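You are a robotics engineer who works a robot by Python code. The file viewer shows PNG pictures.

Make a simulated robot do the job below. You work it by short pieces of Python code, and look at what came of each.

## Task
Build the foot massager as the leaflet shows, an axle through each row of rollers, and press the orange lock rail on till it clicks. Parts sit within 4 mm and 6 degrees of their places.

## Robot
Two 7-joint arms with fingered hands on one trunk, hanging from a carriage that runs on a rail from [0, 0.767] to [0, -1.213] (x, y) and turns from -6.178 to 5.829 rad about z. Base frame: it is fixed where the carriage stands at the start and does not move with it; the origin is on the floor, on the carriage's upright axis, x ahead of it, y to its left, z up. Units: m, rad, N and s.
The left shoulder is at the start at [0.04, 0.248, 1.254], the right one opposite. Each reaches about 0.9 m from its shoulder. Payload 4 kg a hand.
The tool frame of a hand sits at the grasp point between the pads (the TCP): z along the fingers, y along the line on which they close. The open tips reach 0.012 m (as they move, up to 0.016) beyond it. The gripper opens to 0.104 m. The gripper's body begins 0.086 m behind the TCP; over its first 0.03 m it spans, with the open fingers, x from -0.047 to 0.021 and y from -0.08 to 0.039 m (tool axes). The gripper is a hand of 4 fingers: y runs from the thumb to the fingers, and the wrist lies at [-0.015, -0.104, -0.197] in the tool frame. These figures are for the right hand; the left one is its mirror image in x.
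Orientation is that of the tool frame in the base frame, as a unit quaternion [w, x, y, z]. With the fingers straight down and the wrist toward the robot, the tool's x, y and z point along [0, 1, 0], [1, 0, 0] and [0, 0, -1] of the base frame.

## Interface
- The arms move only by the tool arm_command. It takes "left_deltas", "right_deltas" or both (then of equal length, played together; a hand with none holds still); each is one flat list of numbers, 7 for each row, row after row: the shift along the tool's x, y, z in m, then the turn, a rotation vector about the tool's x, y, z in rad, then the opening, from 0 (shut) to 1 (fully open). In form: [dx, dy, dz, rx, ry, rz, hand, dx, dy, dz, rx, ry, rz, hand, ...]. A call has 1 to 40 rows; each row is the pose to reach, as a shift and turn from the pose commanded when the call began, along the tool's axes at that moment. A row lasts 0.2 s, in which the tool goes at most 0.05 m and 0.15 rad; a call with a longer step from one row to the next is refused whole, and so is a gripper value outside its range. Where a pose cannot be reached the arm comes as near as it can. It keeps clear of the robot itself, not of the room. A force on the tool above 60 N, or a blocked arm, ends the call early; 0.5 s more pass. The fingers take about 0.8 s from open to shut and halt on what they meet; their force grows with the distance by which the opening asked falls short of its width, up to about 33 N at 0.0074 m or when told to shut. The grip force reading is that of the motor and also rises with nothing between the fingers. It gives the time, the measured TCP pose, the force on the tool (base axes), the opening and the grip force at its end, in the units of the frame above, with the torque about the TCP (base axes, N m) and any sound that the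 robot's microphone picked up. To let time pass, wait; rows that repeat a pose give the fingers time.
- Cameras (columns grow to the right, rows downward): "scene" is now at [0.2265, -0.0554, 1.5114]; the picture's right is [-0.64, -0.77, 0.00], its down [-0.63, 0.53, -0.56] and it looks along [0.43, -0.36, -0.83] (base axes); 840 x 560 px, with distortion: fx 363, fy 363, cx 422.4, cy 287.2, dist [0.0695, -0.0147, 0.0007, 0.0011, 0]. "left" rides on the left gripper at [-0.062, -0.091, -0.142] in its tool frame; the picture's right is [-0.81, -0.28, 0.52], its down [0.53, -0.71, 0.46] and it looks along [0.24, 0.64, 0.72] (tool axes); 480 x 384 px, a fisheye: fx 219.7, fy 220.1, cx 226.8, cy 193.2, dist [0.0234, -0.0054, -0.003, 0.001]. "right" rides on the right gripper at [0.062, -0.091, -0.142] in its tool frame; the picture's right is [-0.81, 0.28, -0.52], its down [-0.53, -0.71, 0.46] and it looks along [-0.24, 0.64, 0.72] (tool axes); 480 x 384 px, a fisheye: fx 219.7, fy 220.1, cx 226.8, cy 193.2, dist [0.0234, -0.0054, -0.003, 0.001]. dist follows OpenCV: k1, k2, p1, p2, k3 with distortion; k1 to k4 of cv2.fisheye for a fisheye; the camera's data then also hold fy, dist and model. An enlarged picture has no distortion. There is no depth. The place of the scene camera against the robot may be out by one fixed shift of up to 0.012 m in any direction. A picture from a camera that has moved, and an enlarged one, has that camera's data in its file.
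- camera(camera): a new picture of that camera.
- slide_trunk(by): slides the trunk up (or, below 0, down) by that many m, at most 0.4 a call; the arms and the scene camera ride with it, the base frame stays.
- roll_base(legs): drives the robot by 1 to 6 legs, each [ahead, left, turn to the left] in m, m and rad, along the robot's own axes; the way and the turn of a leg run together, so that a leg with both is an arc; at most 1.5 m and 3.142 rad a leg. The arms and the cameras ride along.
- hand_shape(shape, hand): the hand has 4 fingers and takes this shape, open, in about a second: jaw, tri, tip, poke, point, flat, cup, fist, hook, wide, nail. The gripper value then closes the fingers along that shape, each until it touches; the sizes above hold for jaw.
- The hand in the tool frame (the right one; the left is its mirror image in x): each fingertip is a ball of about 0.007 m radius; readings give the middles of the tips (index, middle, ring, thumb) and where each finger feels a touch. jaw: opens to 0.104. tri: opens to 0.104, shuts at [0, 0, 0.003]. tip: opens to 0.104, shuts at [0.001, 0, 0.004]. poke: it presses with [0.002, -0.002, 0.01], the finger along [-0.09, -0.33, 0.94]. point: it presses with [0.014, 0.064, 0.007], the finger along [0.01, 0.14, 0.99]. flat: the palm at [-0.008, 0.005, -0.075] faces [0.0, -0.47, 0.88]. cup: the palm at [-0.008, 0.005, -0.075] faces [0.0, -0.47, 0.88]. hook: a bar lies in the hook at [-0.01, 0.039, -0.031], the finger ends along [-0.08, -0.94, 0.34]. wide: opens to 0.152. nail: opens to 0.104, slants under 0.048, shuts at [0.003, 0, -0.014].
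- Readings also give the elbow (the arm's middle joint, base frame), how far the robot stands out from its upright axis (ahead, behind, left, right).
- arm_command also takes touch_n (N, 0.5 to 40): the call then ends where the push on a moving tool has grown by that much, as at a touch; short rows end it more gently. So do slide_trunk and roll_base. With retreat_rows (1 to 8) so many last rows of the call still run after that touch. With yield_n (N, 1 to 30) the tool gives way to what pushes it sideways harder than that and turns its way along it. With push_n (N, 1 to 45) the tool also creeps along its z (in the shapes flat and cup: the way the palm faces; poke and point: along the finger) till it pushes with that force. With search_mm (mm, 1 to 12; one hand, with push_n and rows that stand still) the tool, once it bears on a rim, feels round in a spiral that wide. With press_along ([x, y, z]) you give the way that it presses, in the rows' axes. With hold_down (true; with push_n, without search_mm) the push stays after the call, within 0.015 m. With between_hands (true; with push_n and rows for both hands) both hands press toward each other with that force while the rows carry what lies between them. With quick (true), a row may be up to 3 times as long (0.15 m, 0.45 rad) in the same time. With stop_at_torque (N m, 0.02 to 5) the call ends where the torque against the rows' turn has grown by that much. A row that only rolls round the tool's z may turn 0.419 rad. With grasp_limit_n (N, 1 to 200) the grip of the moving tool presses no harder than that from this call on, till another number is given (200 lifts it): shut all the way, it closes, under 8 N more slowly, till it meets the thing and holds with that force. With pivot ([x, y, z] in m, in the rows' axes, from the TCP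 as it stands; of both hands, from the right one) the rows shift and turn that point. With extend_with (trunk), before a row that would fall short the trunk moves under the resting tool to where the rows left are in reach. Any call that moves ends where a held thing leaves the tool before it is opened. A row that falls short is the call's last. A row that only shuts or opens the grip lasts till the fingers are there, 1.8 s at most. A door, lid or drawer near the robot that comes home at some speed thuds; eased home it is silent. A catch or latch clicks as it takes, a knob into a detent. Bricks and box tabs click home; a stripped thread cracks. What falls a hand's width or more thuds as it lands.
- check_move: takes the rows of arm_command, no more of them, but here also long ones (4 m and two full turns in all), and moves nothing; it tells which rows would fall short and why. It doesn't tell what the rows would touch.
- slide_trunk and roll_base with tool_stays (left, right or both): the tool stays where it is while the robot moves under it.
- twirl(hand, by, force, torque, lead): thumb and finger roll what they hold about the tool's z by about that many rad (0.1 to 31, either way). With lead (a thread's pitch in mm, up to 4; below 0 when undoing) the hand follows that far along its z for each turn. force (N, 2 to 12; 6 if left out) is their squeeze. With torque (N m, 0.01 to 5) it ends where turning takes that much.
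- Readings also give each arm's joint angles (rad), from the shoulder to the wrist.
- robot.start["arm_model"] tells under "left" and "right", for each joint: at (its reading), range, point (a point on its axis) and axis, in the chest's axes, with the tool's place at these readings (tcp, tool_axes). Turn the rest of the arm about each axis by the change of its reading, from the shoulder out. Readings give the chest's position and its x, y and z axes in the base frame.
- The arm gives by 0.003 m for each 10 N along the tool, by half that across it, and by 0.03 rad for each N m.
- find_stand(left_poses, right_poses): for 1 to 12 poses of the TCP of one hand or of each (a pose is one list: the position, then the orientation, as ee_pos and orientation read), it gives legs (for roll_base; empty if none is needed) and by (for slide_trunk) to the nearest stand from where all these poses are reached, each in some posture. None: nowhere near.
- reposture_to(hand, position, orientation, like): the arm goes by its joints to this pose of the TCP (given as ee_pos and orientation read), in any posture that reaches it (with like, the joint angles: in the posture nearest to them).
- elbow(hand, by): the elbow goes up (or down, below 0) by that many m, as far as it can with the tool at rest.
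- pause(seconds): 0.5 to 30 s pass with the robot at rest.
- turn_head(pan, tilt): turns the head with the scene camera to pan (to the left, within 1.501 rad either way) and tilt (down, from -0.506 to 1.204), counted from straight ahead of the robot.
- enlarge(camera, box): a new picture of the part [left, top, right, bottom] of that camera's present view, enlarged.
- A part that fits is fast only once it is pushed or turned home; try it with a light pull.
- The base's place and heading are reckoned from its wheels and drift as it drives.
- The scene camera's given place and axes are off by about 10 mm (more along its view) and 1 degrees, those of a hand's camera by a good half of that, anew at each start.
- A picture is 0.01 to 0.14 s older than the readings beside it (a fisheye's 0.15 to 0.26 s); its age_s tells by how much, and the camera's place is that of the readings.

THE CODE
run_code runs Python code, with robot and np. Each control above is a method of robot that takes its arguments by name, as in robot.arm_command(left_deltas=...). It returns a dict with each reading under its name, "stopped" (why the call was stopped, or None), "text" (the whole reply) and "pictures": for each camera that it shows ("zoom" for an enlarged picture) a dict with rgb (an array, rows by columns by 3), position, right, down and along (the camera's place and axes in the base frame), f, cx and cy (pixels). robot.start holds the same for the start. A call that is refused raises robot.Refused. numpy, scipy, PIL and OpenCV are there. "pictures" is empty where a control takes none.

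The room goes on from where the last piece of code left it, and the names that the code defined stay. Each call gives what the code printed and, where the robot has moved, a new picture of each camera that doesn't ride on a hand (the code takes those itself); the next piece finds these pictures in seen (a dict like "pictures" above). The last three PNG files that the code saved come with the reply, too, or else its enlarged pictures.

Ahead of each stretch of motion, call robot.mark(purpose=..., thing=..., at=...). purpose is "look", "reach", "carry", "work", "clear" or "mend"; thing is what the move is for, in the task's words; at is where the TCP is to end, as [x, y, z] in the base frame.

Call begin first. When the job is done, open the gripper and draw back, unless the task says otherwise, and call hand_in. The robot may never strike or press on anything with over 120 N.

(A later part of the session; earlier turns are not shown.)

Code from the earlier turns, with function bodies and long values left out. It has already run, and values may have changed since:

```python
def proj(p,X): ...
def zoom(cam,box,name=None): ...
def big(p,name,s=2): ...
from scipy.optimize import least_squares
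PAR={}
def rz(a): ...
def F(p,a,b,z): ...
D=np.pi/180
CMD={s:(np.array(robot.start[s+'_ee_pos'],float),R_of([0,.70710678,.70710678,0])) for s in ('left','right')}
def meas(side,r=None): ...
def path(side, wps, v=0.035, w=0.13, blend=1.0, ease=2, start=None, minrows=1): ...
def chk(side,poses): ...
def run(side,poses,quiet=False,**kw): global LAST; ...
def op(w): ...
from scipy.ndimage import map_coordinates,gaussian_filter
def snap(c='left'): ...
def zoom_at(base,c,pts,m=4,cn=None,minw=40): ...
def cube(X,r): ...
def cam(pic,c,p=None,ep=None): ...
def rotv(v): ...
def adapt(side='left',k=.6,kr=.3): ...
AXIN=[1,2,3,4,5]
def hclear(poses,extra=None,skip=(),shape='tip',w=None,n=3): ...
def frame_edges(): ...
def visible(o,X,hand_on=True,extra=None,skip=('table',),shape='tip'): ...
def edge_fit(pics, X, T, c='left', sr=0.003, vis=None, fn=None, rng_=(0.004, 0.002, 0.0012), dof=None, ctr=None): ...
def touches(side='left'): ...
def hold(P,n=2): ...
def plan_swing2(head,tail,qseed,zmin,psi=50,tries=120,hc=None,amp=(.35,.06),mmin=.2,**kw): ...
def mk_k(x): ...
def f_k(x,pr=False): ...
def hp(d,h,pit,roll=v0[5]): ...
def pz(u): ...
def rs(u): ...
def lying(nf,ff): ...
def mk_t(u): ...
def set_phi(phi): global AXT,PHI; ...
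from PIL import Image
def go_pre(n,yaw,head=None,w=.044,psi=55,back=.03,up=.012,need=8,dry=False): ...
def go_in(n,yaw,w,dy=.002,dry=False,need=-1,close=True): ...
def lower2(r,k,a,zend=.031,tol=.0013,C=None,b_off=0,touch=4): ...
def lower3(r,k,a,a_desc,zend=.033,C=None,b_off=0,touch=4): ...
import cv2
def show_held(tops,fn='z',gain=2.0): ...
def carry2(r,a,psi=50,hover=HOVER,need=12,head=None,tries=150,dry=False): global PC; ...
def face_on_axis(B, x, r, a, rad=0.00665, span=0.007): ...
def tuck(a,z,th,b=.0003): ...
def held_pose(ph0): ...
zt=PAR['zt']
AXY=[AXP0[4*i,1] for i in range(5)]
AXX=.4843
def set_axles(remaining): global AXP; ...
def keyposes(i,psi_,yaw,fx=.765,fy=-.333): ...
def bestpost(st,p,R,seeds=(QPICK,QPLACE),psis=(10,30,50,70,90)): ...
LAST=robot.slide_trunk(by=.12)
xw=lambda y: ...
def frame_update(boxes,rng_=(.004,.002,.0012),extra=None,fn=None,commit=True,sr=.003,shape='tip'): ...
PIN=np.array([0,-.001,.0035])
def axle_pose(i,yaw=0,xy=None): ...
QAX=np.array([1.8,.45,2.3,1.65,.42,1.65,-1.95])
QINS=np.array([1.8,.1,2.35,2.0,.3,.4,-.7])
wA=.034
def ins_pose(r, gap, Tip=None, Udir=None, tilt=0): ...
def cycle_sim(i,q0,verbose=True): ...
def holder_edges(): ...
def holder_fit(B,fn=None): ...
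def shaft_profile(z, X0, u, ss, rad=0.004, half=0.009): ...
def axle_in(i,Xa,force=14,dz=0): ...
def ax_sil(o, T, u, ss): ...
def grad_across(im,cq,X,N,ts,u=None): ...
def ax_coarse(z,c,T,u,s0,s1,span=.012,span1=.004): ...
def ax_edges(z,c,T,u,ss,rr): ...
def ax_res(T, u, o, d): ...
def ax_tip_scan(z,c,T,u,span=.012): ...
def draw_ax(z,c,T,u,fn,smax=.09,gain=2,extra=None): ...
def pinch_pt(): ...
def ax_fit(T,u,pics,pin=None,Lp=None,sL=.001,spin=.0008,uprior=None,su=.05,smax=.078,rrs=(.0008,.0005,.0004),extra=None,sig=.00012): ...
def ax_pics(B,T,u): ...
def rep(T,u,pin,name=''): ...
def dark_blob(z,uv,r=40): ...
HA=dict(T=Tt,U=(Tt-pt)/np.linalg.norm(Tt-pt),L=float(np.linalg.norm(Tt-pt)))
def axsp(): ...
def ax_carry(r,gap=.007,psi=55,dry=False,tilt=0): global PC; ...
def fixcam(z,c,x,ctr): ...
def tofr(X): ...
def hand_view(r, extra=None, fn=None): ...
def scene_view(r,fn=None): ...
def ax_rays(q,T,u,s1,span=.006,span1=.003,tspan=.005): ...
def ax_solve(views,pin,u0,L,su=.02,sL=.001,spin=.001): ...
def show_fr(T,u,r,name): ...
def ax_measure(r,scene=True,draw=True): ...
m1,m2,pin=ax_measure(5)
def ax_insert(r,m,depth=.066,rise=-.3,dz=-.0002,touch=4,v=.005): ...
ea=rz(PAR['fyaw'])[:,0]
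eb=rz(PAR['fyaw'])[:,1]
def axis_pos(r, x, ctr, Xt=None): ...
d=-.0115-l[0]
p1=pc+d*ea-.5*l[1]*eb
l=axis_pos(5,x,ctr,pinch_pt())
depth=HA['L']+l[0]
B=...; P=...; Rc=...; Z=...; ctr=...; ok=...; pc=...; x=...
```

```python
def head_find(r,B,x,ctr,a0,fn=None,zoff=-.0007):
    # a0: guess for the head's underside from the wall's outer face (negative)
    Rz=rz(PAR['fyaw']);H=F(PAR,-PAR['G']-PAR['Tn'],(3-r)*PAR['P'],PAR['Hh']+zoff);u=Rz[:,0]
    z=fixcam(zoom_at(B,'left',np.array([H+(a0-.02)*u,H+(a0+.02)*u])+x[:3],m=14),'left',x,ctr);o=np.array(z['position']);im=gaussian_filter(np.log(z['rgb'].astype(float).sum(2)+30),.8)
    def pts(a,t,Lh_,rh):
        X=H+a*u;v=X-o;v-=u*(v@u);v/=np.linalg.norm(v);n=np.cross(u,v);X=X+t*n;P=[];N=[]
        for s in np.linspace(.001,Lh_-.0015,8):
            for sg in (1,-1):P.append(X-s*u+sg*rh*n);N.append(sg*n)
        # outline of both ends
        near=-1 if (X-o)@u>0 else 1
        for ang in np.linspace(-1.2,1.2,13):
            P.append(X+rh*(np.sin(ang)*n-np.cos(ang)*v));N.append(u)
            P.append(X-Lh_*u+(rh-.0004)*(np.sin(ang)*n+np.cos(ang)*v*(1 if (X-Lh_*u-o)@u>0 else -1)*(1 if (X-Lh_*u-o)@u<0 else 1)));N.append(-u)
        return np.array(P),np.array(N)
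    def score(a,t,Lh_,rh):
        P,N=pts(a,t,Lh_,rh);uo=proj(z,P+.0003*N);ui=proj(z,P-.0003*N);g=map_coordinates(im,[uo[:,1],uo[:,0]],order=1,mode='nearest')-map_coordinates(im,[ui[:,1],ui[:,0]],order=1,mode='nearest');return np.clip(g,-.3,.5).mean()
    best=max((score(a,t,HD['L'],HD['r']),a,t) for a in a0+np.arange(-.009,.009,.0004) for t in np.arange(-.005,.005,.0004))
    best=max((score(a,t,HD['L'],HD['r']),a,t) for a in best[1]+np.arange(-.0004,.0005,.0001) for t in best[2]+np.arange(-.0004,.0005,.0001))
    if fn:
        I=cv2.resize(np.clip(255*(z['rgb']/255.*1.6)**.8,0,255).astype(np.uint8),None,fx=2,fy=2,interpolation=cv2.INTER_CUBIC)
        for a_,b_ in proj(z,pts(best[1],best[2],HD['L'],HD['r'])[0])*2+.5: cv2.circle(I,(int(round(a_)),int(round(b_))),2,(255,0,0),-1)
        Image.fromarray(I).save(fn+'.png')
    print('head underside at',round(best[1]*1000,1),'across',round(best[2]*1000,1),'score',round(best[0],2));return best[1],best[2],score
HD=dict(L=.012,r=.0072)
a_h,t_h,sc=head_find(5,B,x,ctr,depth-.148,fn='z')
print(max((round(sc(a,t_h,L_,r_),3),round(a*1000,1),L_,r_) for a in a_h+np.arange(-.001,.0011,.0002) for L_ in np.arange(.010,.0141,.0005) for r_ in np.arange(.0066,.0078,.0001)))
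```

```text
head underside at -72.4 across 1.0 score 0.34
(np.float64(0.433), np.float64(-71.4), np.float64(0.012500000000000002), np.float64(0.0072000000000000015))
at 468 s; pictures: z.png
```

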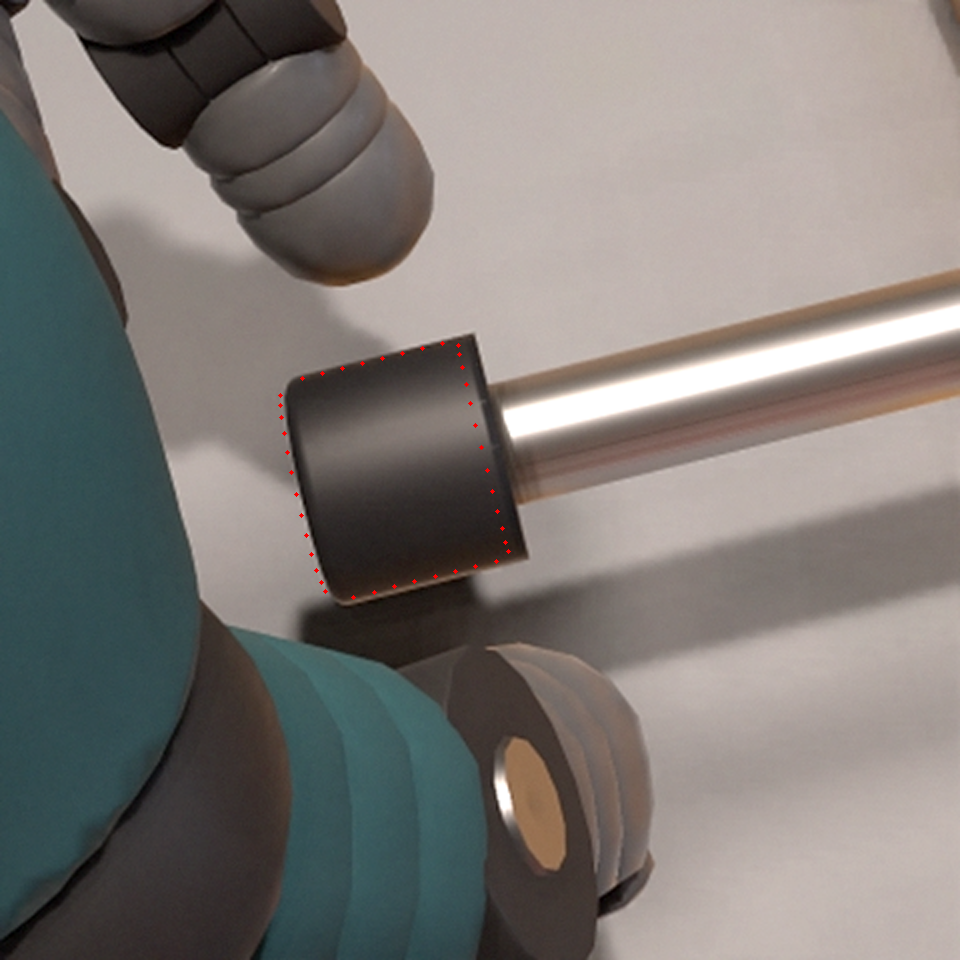

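```python
HD['L']=.0125
def ax_home(r,a_h,x,ctr,t_h=0,force=10,touch=4.5):
    pc,Rc=CMD['left'];l0=axis_pos(r,x,ctr,np.array([-.001,-.001,.003]));Rz=rz(PAR['fyaw']);tgt=np.array([a_h-.008,.8*t_h,-.0005]);d=tgt-l0;print('adjust',(d*1000).round(1))
    if np.abs(d).max()>.0015: run('left',[(pc+Rz@d*.6,Rc,op(.028)),(pc+Rz@d,Rc,op(.024)),(pc+Rz@d,Rc,0.)],grasp_limit_n=force)
    else: run('left',[(pc,Rc,0.)],grasp_limit_n=force)
    tt=touches();print(LAST['left_fingertips'])
    B,x,ctr=hand_view(r);a2,t2,_=head_find(r,B,x,ctr,a_h,fn='z');l=axis_pos(r,x,ctr,pinch_pt());print('pinch',(l*1000).round(1))
    return a2,t2,l
a2,t2,l=ax_home(5,-.0713,x,ctr,t_h)
```

```text
adjust [-4.1  1.4 -2.1]
t469.9 stop=None pos=[ 0.6105 -0.4222  0.7846] err=[ 1.7  0.4 -1.1] rerr=[ 0.2 -0.1 -0.3] F=[0.4, -0.6, -0.8] w=0.0098 g=10.0 q=[1.796, 0.045, 2.327, 1.998, 0.435, 0.503, -0.737] el=[0.2943, -0.6163, 1.2115] chest=[-0.0004, -0.266, 1.158]
    ['left_touch: [[-0.0012, 0.006, 0.004], -, -, [-0.0007, -0.0084, 0.0034]]', "left joints allow a turn about the tool's z of: [6.283, -3.665]"]
[[-0.0011, 0.0111, 0.0039], [0.0091, -0.0043, -0.0477], [0.0249, -0.0063, -0.0566], [0.0002, -0.0136, 0.0027]]
hand: frame at [-1.5  0.2  0.8] turn [-0.01 -0.11 -0.17] sd [0.1 0.1 0.3] 700 0.08
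head underside at -71.4 across 1.6 score 0.3
pinch [-80.7   1.2  -2.3]
at 470 s; pictures: scene, z.png
```

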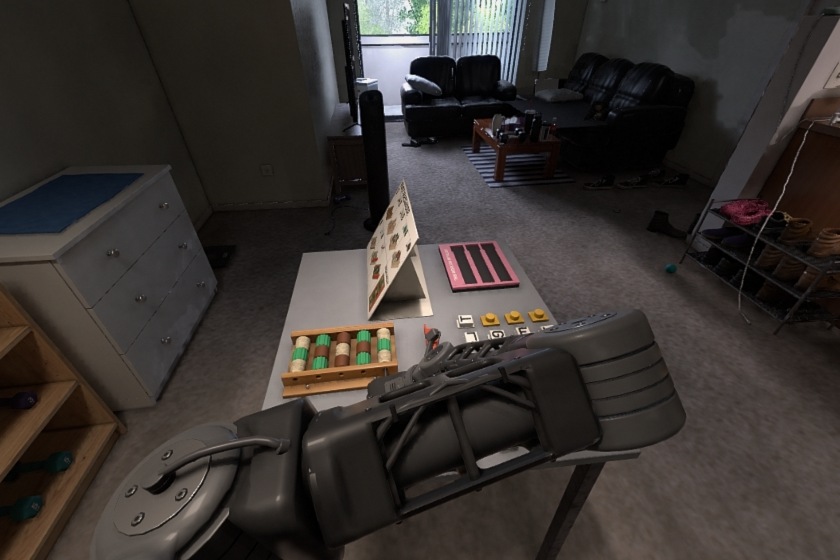

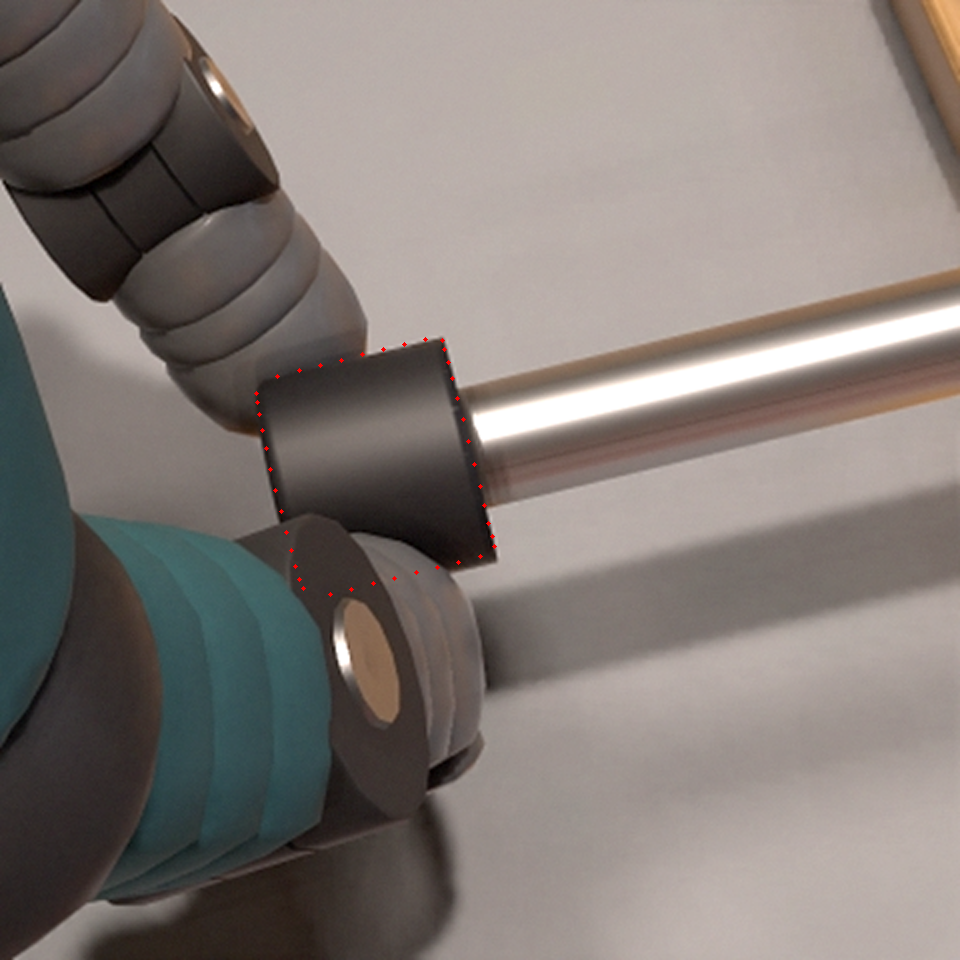

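```python
def ax_push(r,a_h,db,dz=-.0003,over=.001,touch=3.5,v=.005):
    pc,Rc=CMD['left'];Rz=rz(PAR['fyaw']);p1=pc+Rz@np.array([-a_h*.4,db,dz*.5]);p2=pc+Rz@np.array([-a_h+over,db,dz])
    robot.mark(purpose='work',thing=f'axle into row {r}',at=p2.tolist())
    ok=run('left',hold(path('left',[(p1,Rc),(p2,Rc)],v=v,blend=.6),3),touch_n=touch);print(LAST.get('left_mean force'))
    B,x,ctr=hand_view(r);l=axis_pos(r,x,ctr,pinch_pt());print('pinch',(l*1000).round(1));big(B,'l')
    Z=zoom('left',[200,190,290,270]);Image.fromarray(np.clip(255*(Z['rgb']/255.*1.6)**.8,0,255).astype(np.uint8)).resize((900,900),Image.LANCZOS).save('z.png');return ok,B,x,ctr,l
ok,B,x,ctr,l=ax_push(5,a2,-.0012)
```

```text
t474.1 stop=None pos=[ 0.6826 -0.4226  0.7849] err=[ 1.4  0.7 -0.5] rerr=[ 0.2 -0.1 -0.3] F=[-1.2, -1.1, -0.3] w=0.0097 g=10.4 q=[1.749, 0.208, 2.253, 1.799, 0.391, 0.564, -0.794] el=[0.3488, -0.6078, 1.1938] chest=[-0.0007, -0.2662, 1.1579]
    ['left_touch: [[-0.0008, 0.0069, 0.0037], -, -, [-0.0009, -0.0083, 0.0041]]', "left joints allow a turn about the tool's z of: [6.283, -3.84]"]
[-1.32, -1.4, 0.29]
hand: frame at [-2.2  1.   0.2] turn [ 0.07 -0.18 -0.3 ] sd [0.1 0.2 0.3] 592 0.08
pinch [-7.9  0.  -1.7]
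at 474 s; pictures: scene, l.png, z.png
```

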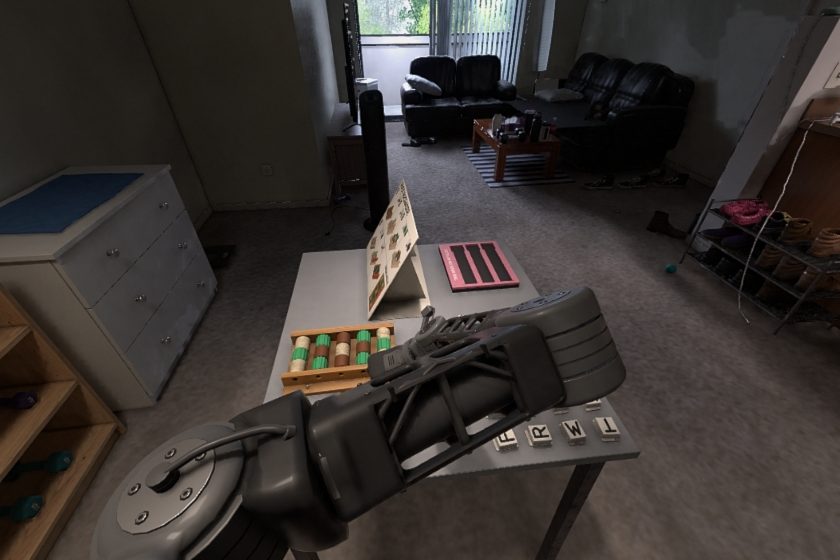

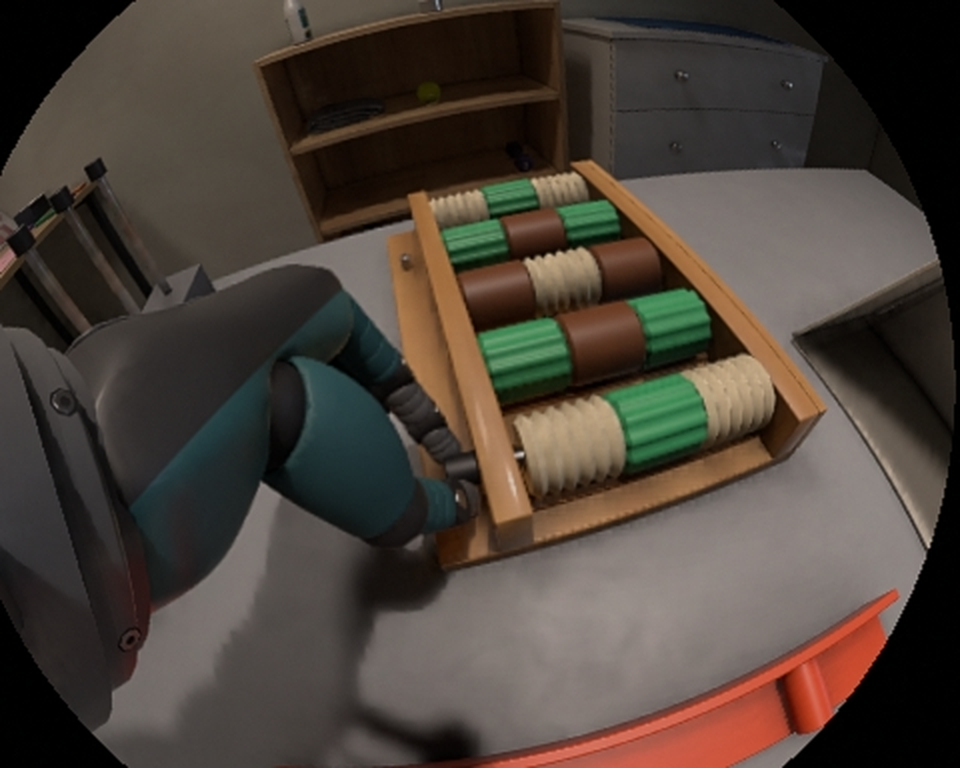

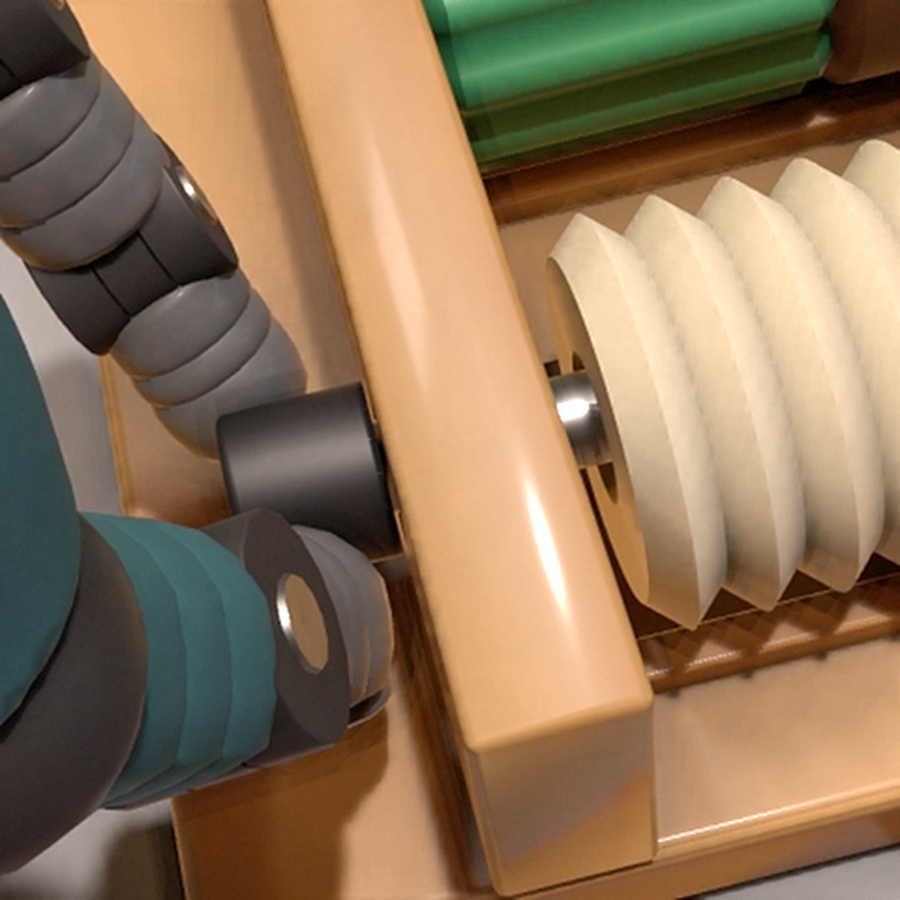

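```python
def ax_next(i,release=True,dry=False,psi=40):
    pc,Rc=CMD['left'];ea=rz(PAR['fyaw'])[:,0]
    if release:
        robot.mark(purpose='clear',thing='axle',at=(pc+[-.01,0,.04]).tolist());run('left',[(pc,Rc,op(.027))],quiet=True);adapt(k=.5,kr=.4);pc,Rc=CMD['left']
    pk,Rk=axle_pose(i)
    head=[(pc-.003*ea+[0,0,.012],Rc,None,.4),(pc-.008*ea+[0,0,.035],Rc,op(wA))];tail=[(pk-.05*Rk[:,2],Rk,op(wA)),(pk-.02*Rk[:,2],Rk,op(wA),.6)]
    P=plan_swing2(head,tail,QAX,zt+.07,psi=psi,tries=60,hc=(15,4,2,{}))
    c=hclear(P[3:],n=3);t=chk('left',P).split('\n')[0];print(c,t)
    if dry or 'every' not in t or c[0][0]<8: return None
    robot.mark(purpose='reach',thing='axle',at=pk.tolist())
    if not run('left',hold(P,1)): return None
    return ax_locate(i)
def ax_locate(i):
    B=snap();big(B,'l');x,ctr=holder_fit(B);Xa=np.array([AXX,AXY[i],zt+.04]);Xa=(Xa-ctr)@rotv(x[3:]).T+ctr+x[:3]
    Z=zoom_at(B,'left',np.array([Xa,Xa+[0,0,.06],Xa+[0,-.01,0]]),m=10);up=np.array([0,0,1.])
    T_,u_,b=ax_coarse(Z,'left',Xa-.034*up,-up,.040,.088,span=.002,span1=.003);Xg=T_-.088*u_;print('axle at',Xa.round(4),'shaft offset',((Xg[:2]-Xa[:2])*1000).round(1),round(b[0],3))
    return np.array([*Xg[:2],Xa[2]]) if b[0]>.012 else Xa
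Xa=ax_next(3)
zoom('scene',[330,320,420,410],'s');
```

```text
plan 1.54 [ 0.27  0.91  0.25 -0.44  0.43 -0.1   0.06  0.08 -0.5  -0.14] 20 rows psi 31 {'e': np.float64(0.0001), 'm': 0.2, 'c': 0.139, 'q': array([ 2.02,  0.7 ,  2.32,  1.65,  0.09,  1.53, -1.79]), 'el': array([ 0.48, -0.51,  1.24]), 'dq': 0.1}
[(12, 'ax4', 16, 4), (20, 'ax3', 16, 0), (22, 'nearwall', 0, 4)] every row is in reach
t480.1 stop=None pos=[ 0.5056 -0.3608  0.8535] err=[ 0.   0.3 -1.2] rerr=[0.1 0.1 0.1] F=[0.6, -0.5, 0.4] w=0.0317 g=0.0 q=[1.995, 0.688, 2.325, 1.642, 0.11, 1.538, -1.803] el=[0.4788, -0.5168, 1.2377] chest=[-0.0005, -0.266, 1.158]
    ["left joints allow a turn about the tool's z of: [1.396, -0.698]"]
holder seen at [2.7 0.1 0.6] turn [ 0.19 -0.02 -0.18] sd [0.5 0.2 0.2] 322 0.06
axle at [ 0.487  -0.3617  0.7914] shaft offset [0.  0.1] 0.033
at 480 s; pictures: scene, l.png, s.png
```

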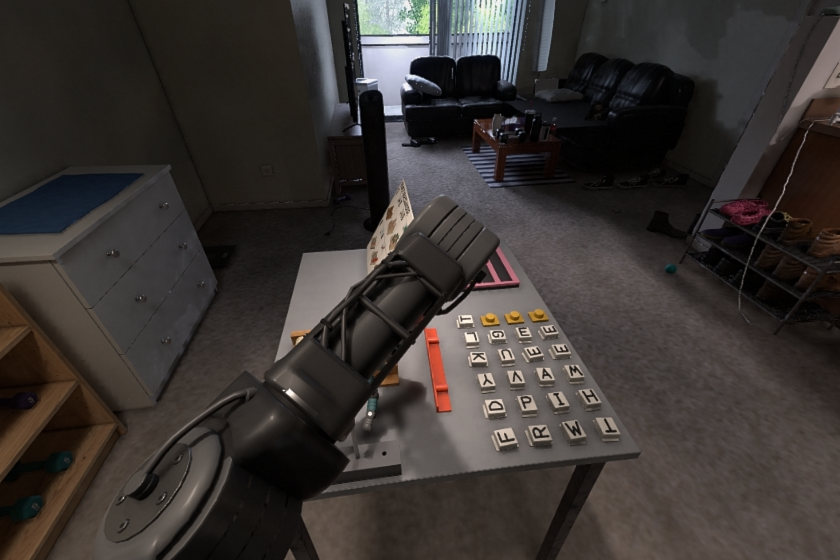

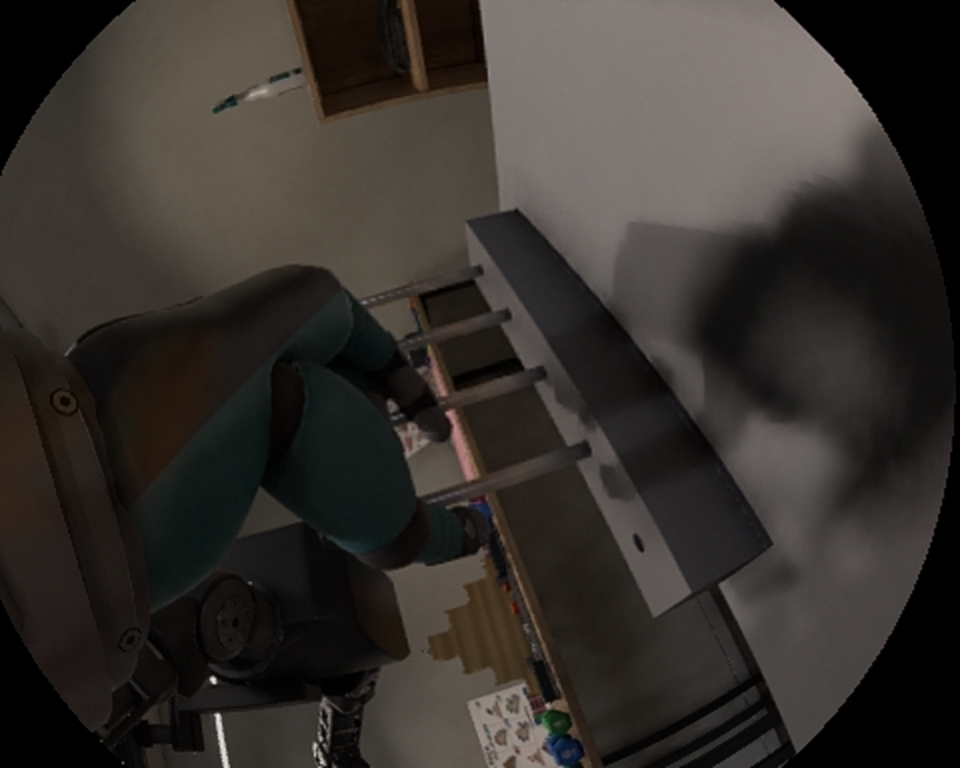

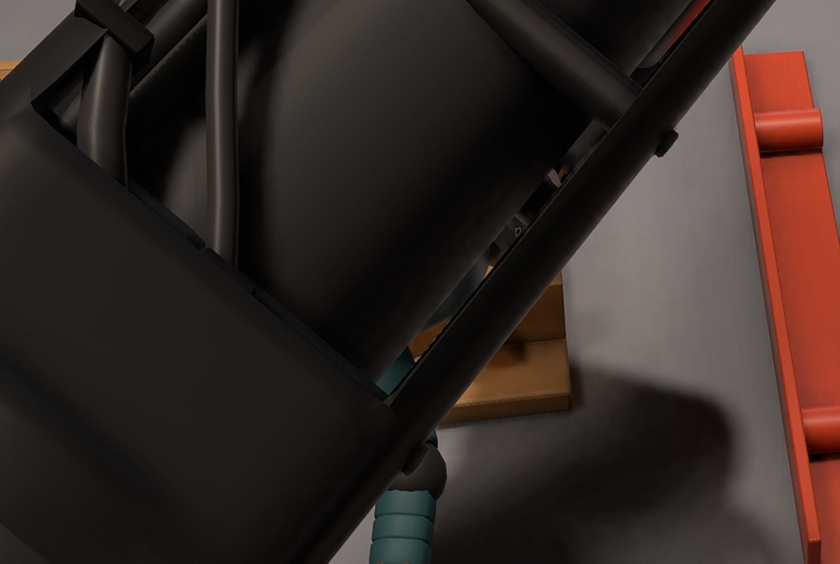

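```python
def ax_grip(i,Xa):
    global HA
    if not axle_in(i,Xa,dz=Xa[2]-zt-.04-.001): return False
    B=snap();x,ctr=holder_fit(B);p,R=meas('left');pt=pinch_pt();tt=touches()
    if len(tt)!=2 or LAST['left_width']>.006: print('!! odd grip');return False
    Xb=(np.array([AXX,AXY[i],zt+.006])-ctr)@rotv(x[3:]).T+ctr+x[:3];Tt=R.T@(Xb-p);L=float(np.linalg.norm(Tt-pt));U=(Tt-pt)/L
    print('L',round(L*1000,1),'psi',round(np.degrees(np.arctan2(-U[0],U[2])),1),'yaw',round(np.degrees(np.arcsin(U[1])),1))
    U=np.array([-np.sin(65.5*D),-np.tan(4.5*D),np.cos(65.5*D)]);U/=np.linalg.norm(U);HA=dict(T=pt+L*U,U=U,L=L);AXIN.remove(i+1);set_axles(list(range(i)));adapt(k=.7,kr=.5);return True
ok=ax_grip(3,Xa);big(snap(),'l')
```

```text
t481.2 stop=None pos=[ 0.4893 -0.3613  0.8464] err=[-0.4 -0.6 -0. ] rerr=[0.1 0.1 0.1] F=[-0.1, 0.5, 0.5] w=0.0317 g=0.0 q=[1.988, 0.674, 2.353, 1.689, 0.124, 1.496, -1.784] el=[0.4746, -0.5191, 1.2395] chest=[-0.0004, -0.266, 1.158]
    ["left joints allow a turn about the tool's z of: [1.396, -0.873]"]
shaft in tool [-0.4 -0.3  2.7]
t482.9 stop=None pos=[ 0.4895 -0.3611  0.8464] err=[-0.2 -0.4 -0. ] rerr=[0.1 0.1 0.1] F=[0.9, 0.1, 0.9] w=0.0 g=14.1 q=[1.988, 0.674, 2.351, 1.689, 0.124, 1.496, -1.784] el=[0.4746, -0.5191, 1.2395] chest=[-0.0004, -0.2659, 1.1579]
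    ['left_touch: [[-0.0005, 0.0026, 0.0053], -, -, [0.0002, -0.0047, 0.004]]', "left joints allow a turn about the tool's z of: [1.396, -0.873]"]
[[-0.0011, 0.0073, 0.0049], [0.0086, -0.0044, -0.0516], [0.0253, -0.0074, -0.0603], [-0.0002, -0.0098, 0.0035]]
holder seen at [ 1.4 -0.7 -0.7] turn [ 0.18  0.01 -0.06] sd [0.5 0.2 0.2] 322 0.06
L 88.2 psi 65.3 yaw -0.3
at 483 s; pictures: scene, l.png
```

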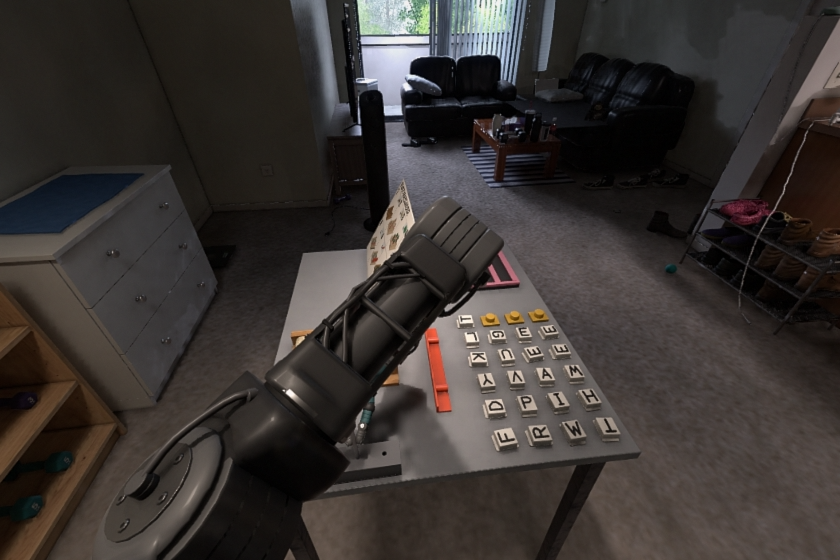

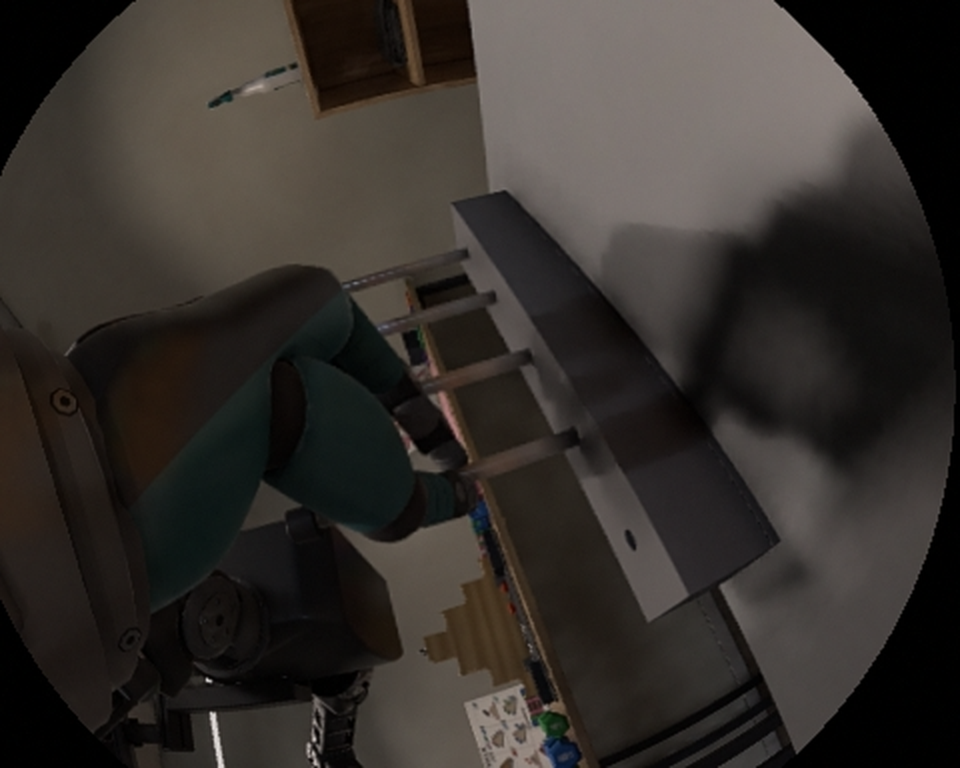

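```python
def ax_carry2(r,gap=.009,psi=55,dry=False,yaw=None):
    global PC
    if yaw is not None:
        pt=HA['T']-HA['L']*HA['U'];U=np.array([-np.sin(65.3*D),np.tan(yaw*D),np.cos(65.3*D)]);HA['U']=U/np.linalg.norm(U);HA['T']=pt+HA['L']*HA['U']
    pc,Rc=CMD['left'];ps,Rs=ins_pose(r,gap,HA['T'],HA['U'])
    head=[(pc+[0,0,.02],Rc,None,.25),(pc+[0,0,.05],Rc,None,.35),(pc+[.003,0,.062],Rc,None,.5)];tail=[(ps+[-.001,0,.035],Rs),(ps,Rs,None,.45)]
    PC=plan_swing2(head,tail,QINS,zt+.10,psi=psi,tries=60,hc=(18,8,5,dict(extra=axsp(),w=.012)))
    c=hclear(PC[7:],extra=axsp(),w=.012,n=4);c2=hclear(PC[8:-5],extra=axsp(),w=.012,n=2);t=chk('left',PC).split('\n')[0];print(c,c2,t)
    if dry or 'every' not in t or c[0][0]<4 or c2[0][0]<12: return False
    robot.mark(purpose='carry',thing=f'axle to row {r}',at=ps.tolist())
    return run('left',hold(PC,2))
ok=ax_carry2(4,yaw=-3.5)
if ok:
    big(snap(),'l');m1,m2,pin=ax_measure(4)
```

```text
plan 1.28 [-0.18  0.15  0.01 -0.01  0.15  0.15  0.08  0.11  0.14 -0.11] 22 rows psi 57 {'e': np.float64(0.0002), 'm': 0.23, 'c': 0.124, 'q': array([ 1.77,  0.03,  2.32,  2.16,  0.67,  0.33, -0.98]), 'el': array([ 0.29, -0.62,  1.2 ]), 'dq': 0.12}
[(7, 'nearwall', 14, 25), (14, 'holder', 13, 39), (17, 'base', 14, 25), (23, 'table', 14, 39)] [(28, 'ax3', 0, 0), (30, 'holder', 0, 25)] every row is in reach
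t487.9 stop=None pos=[ 0.5956 -0.3705  0.7861] err=[ 0.3  1.4 -1.3] rerr=[ 0.  -0.   0.2] F=[-0.4, 0.2, 0.0] w=0.0 g=14.2 q=[1.777, 0.038, 2.327, 2.157, 0.646, 0.332, -0.96] el=[0.2928, -0.6168, 1.2063] chest=[-0.001, -0.2632, 1.1569]
    ['left_touch: [[-0.0023, 0.0024, 0.0043], -, -, [-0.0016, -0.0046, 0.0052]]', "left joints allow a turn about the tool's z of: [1.92, -4.014]"]
hand: frame at [-1.  -0.4  0.2] turn [-0.02 -0.23 -0.14] sd [0.1 0.1 0.2] 887 0.07
hand (np.float64(0.037), np.float64(0.048)) tip from hole (a,b,z) [-5.9  6.4  3.1] yaw 3.95 rise 2.44
scene: frame at [ 6.6  1.6 -5.4] turn [1.38 1.01 1.38] sd [1.1 0.5 1.3] 234 0.23
both (np.float64(0.012), np.float64(0.031)) tip from hole (a,b,z) [-8.   3.6  8. ] yaw 2.23 rise 5.44
at 488 s; pictures: scene, l.png, z.png, s.png
```

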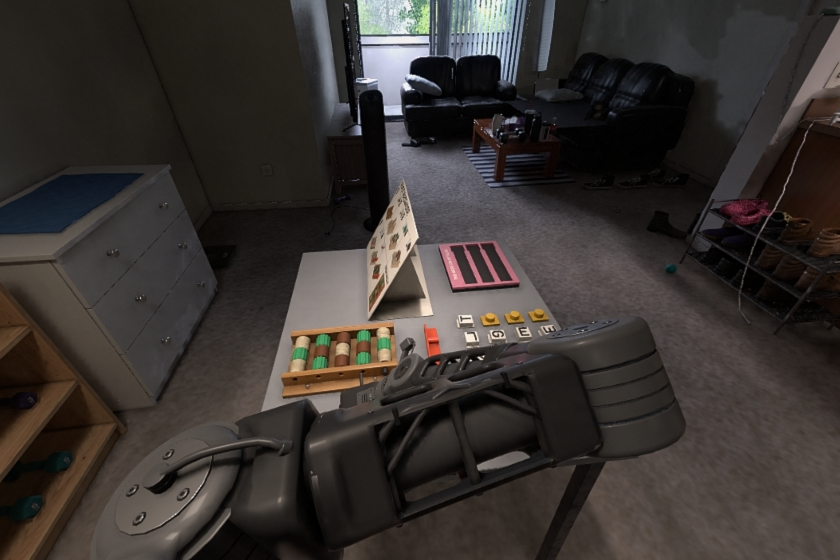

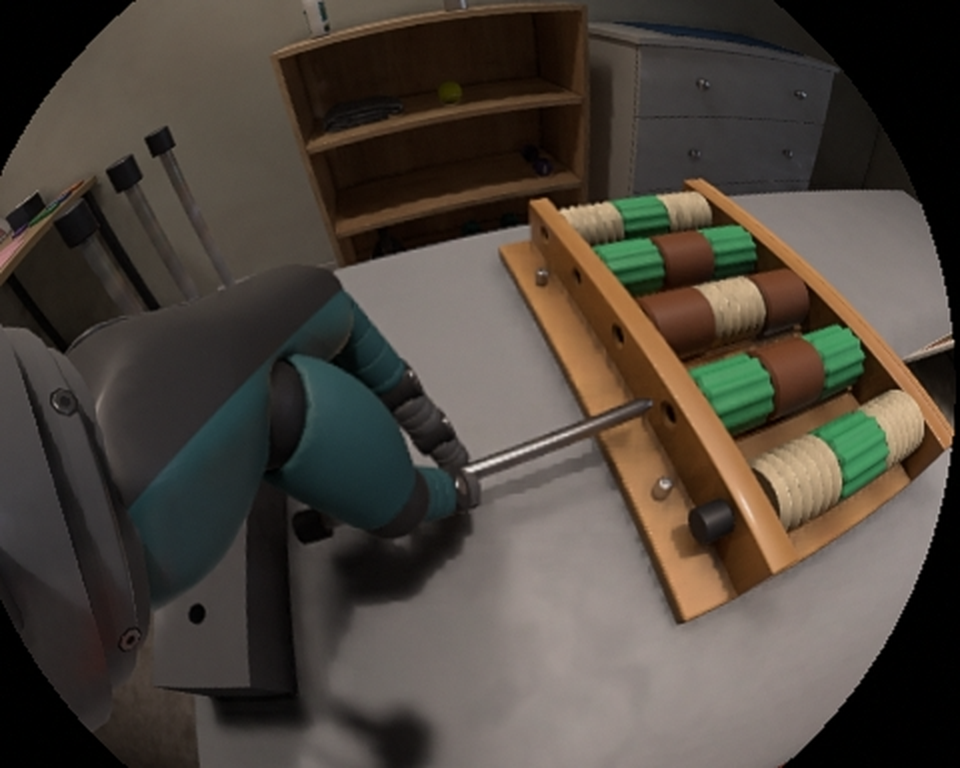

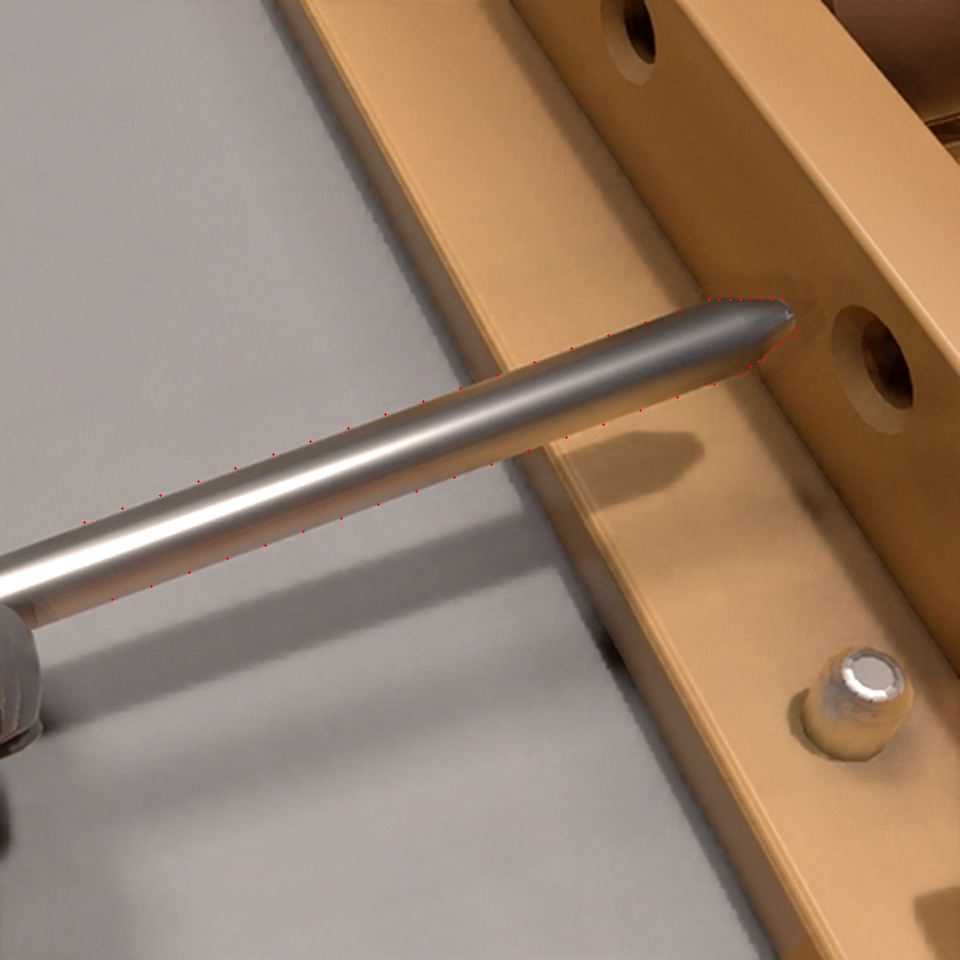

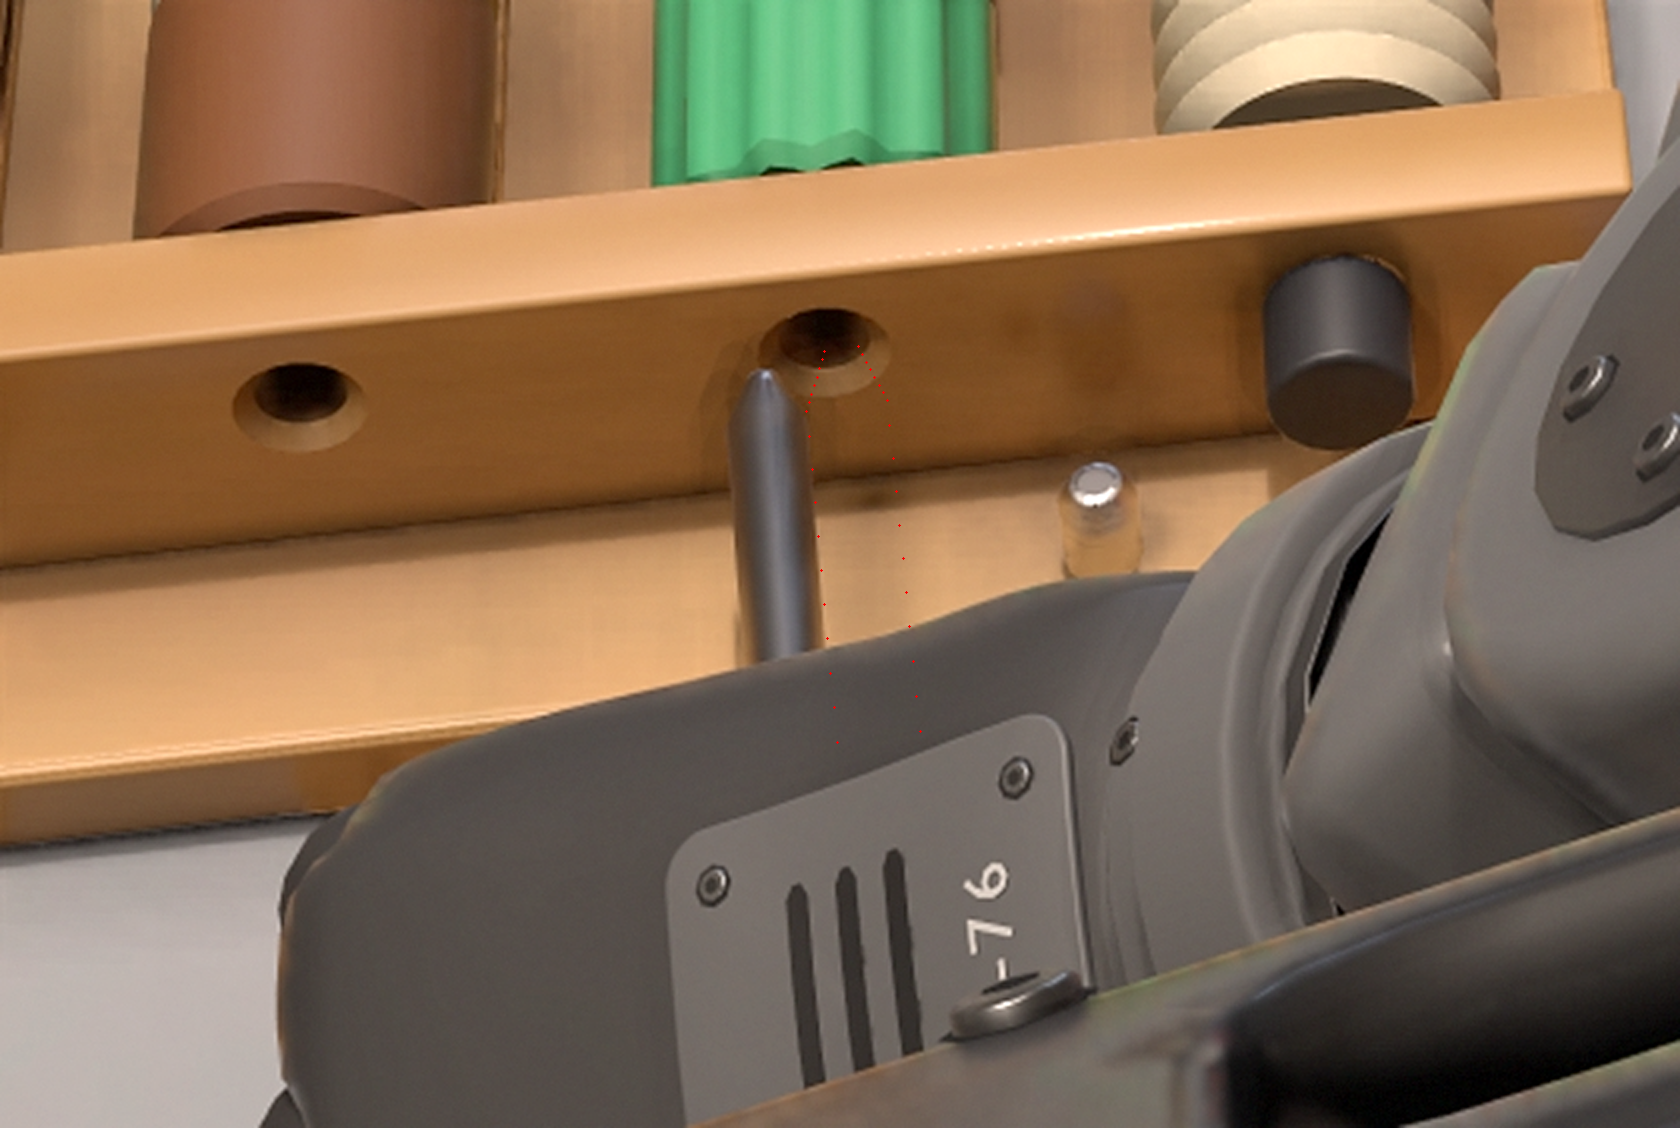

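```python
SOFF=np.array([-.0005,.0064,.002])
def scene_view(r,fn=None):
    S=snap('scene');Xh=F(PAR,-.0741,(3-r)*PAR['P'],.03);X,T=frame_edges();vis=visible(cam(S,'scene0')['position'],X,hand_on=False)
    near=np.linalg.norm(X-Xh,axis=1)<.085;z=zoom_at(S,'scene',X[near]+SOFF,m=4,cn='scene0')
    x,sd,n,med,ctr=edge_fit([z],X+SOFF,T,c='scene0',vis=vis&near,ctr=Xh+SOFF,fn=fn,rng_=(.005,.003,.002,.0012),dof=[.005,.005,.003,.004,.01,.006])
    x=x.copy();x[:3]+=SOFF;print('scene: frame at',(x[:3]*1000).round(1),'turn',(x[3:]/D).round(2),'sd',(sd[:3]*1000).round(1),n,round(med*1000,2));return S,x,Xh
scene_view(4,fn='f')
m1,m2,pin=ax_measure(4)
```

```text
scene: frame at [-0.8  6.6  2.4] turn [ 0.05 -0.22 -0.14] sd [1.7 0.3 1.9] 108 0.14
hand: frame at [-1.1 -0.4  0.2] turn [-0.02 -0.22 -0.15] sd [0.1 0.1 0.2] 885 0.07
hand (np.float64(0.037), np.float64(0.047)) tip from hole (a,b,z) [-5.9  6.4  3.1] yaw 3.95 rise 2.45
scene: frame at [-0.8  6.6  2.4] turn [ 0.05 -0.21 -0.13] sd [1.7 0.3 2. ] 108 0.14
both (np.float64(0.018), np.float64(0.047)) tip from hole (a,b,z) [-6.5  5.7  4.3] yaw 3.48 rise 3.2
at 488 s; pictures: f.png, z.png, s.png
```

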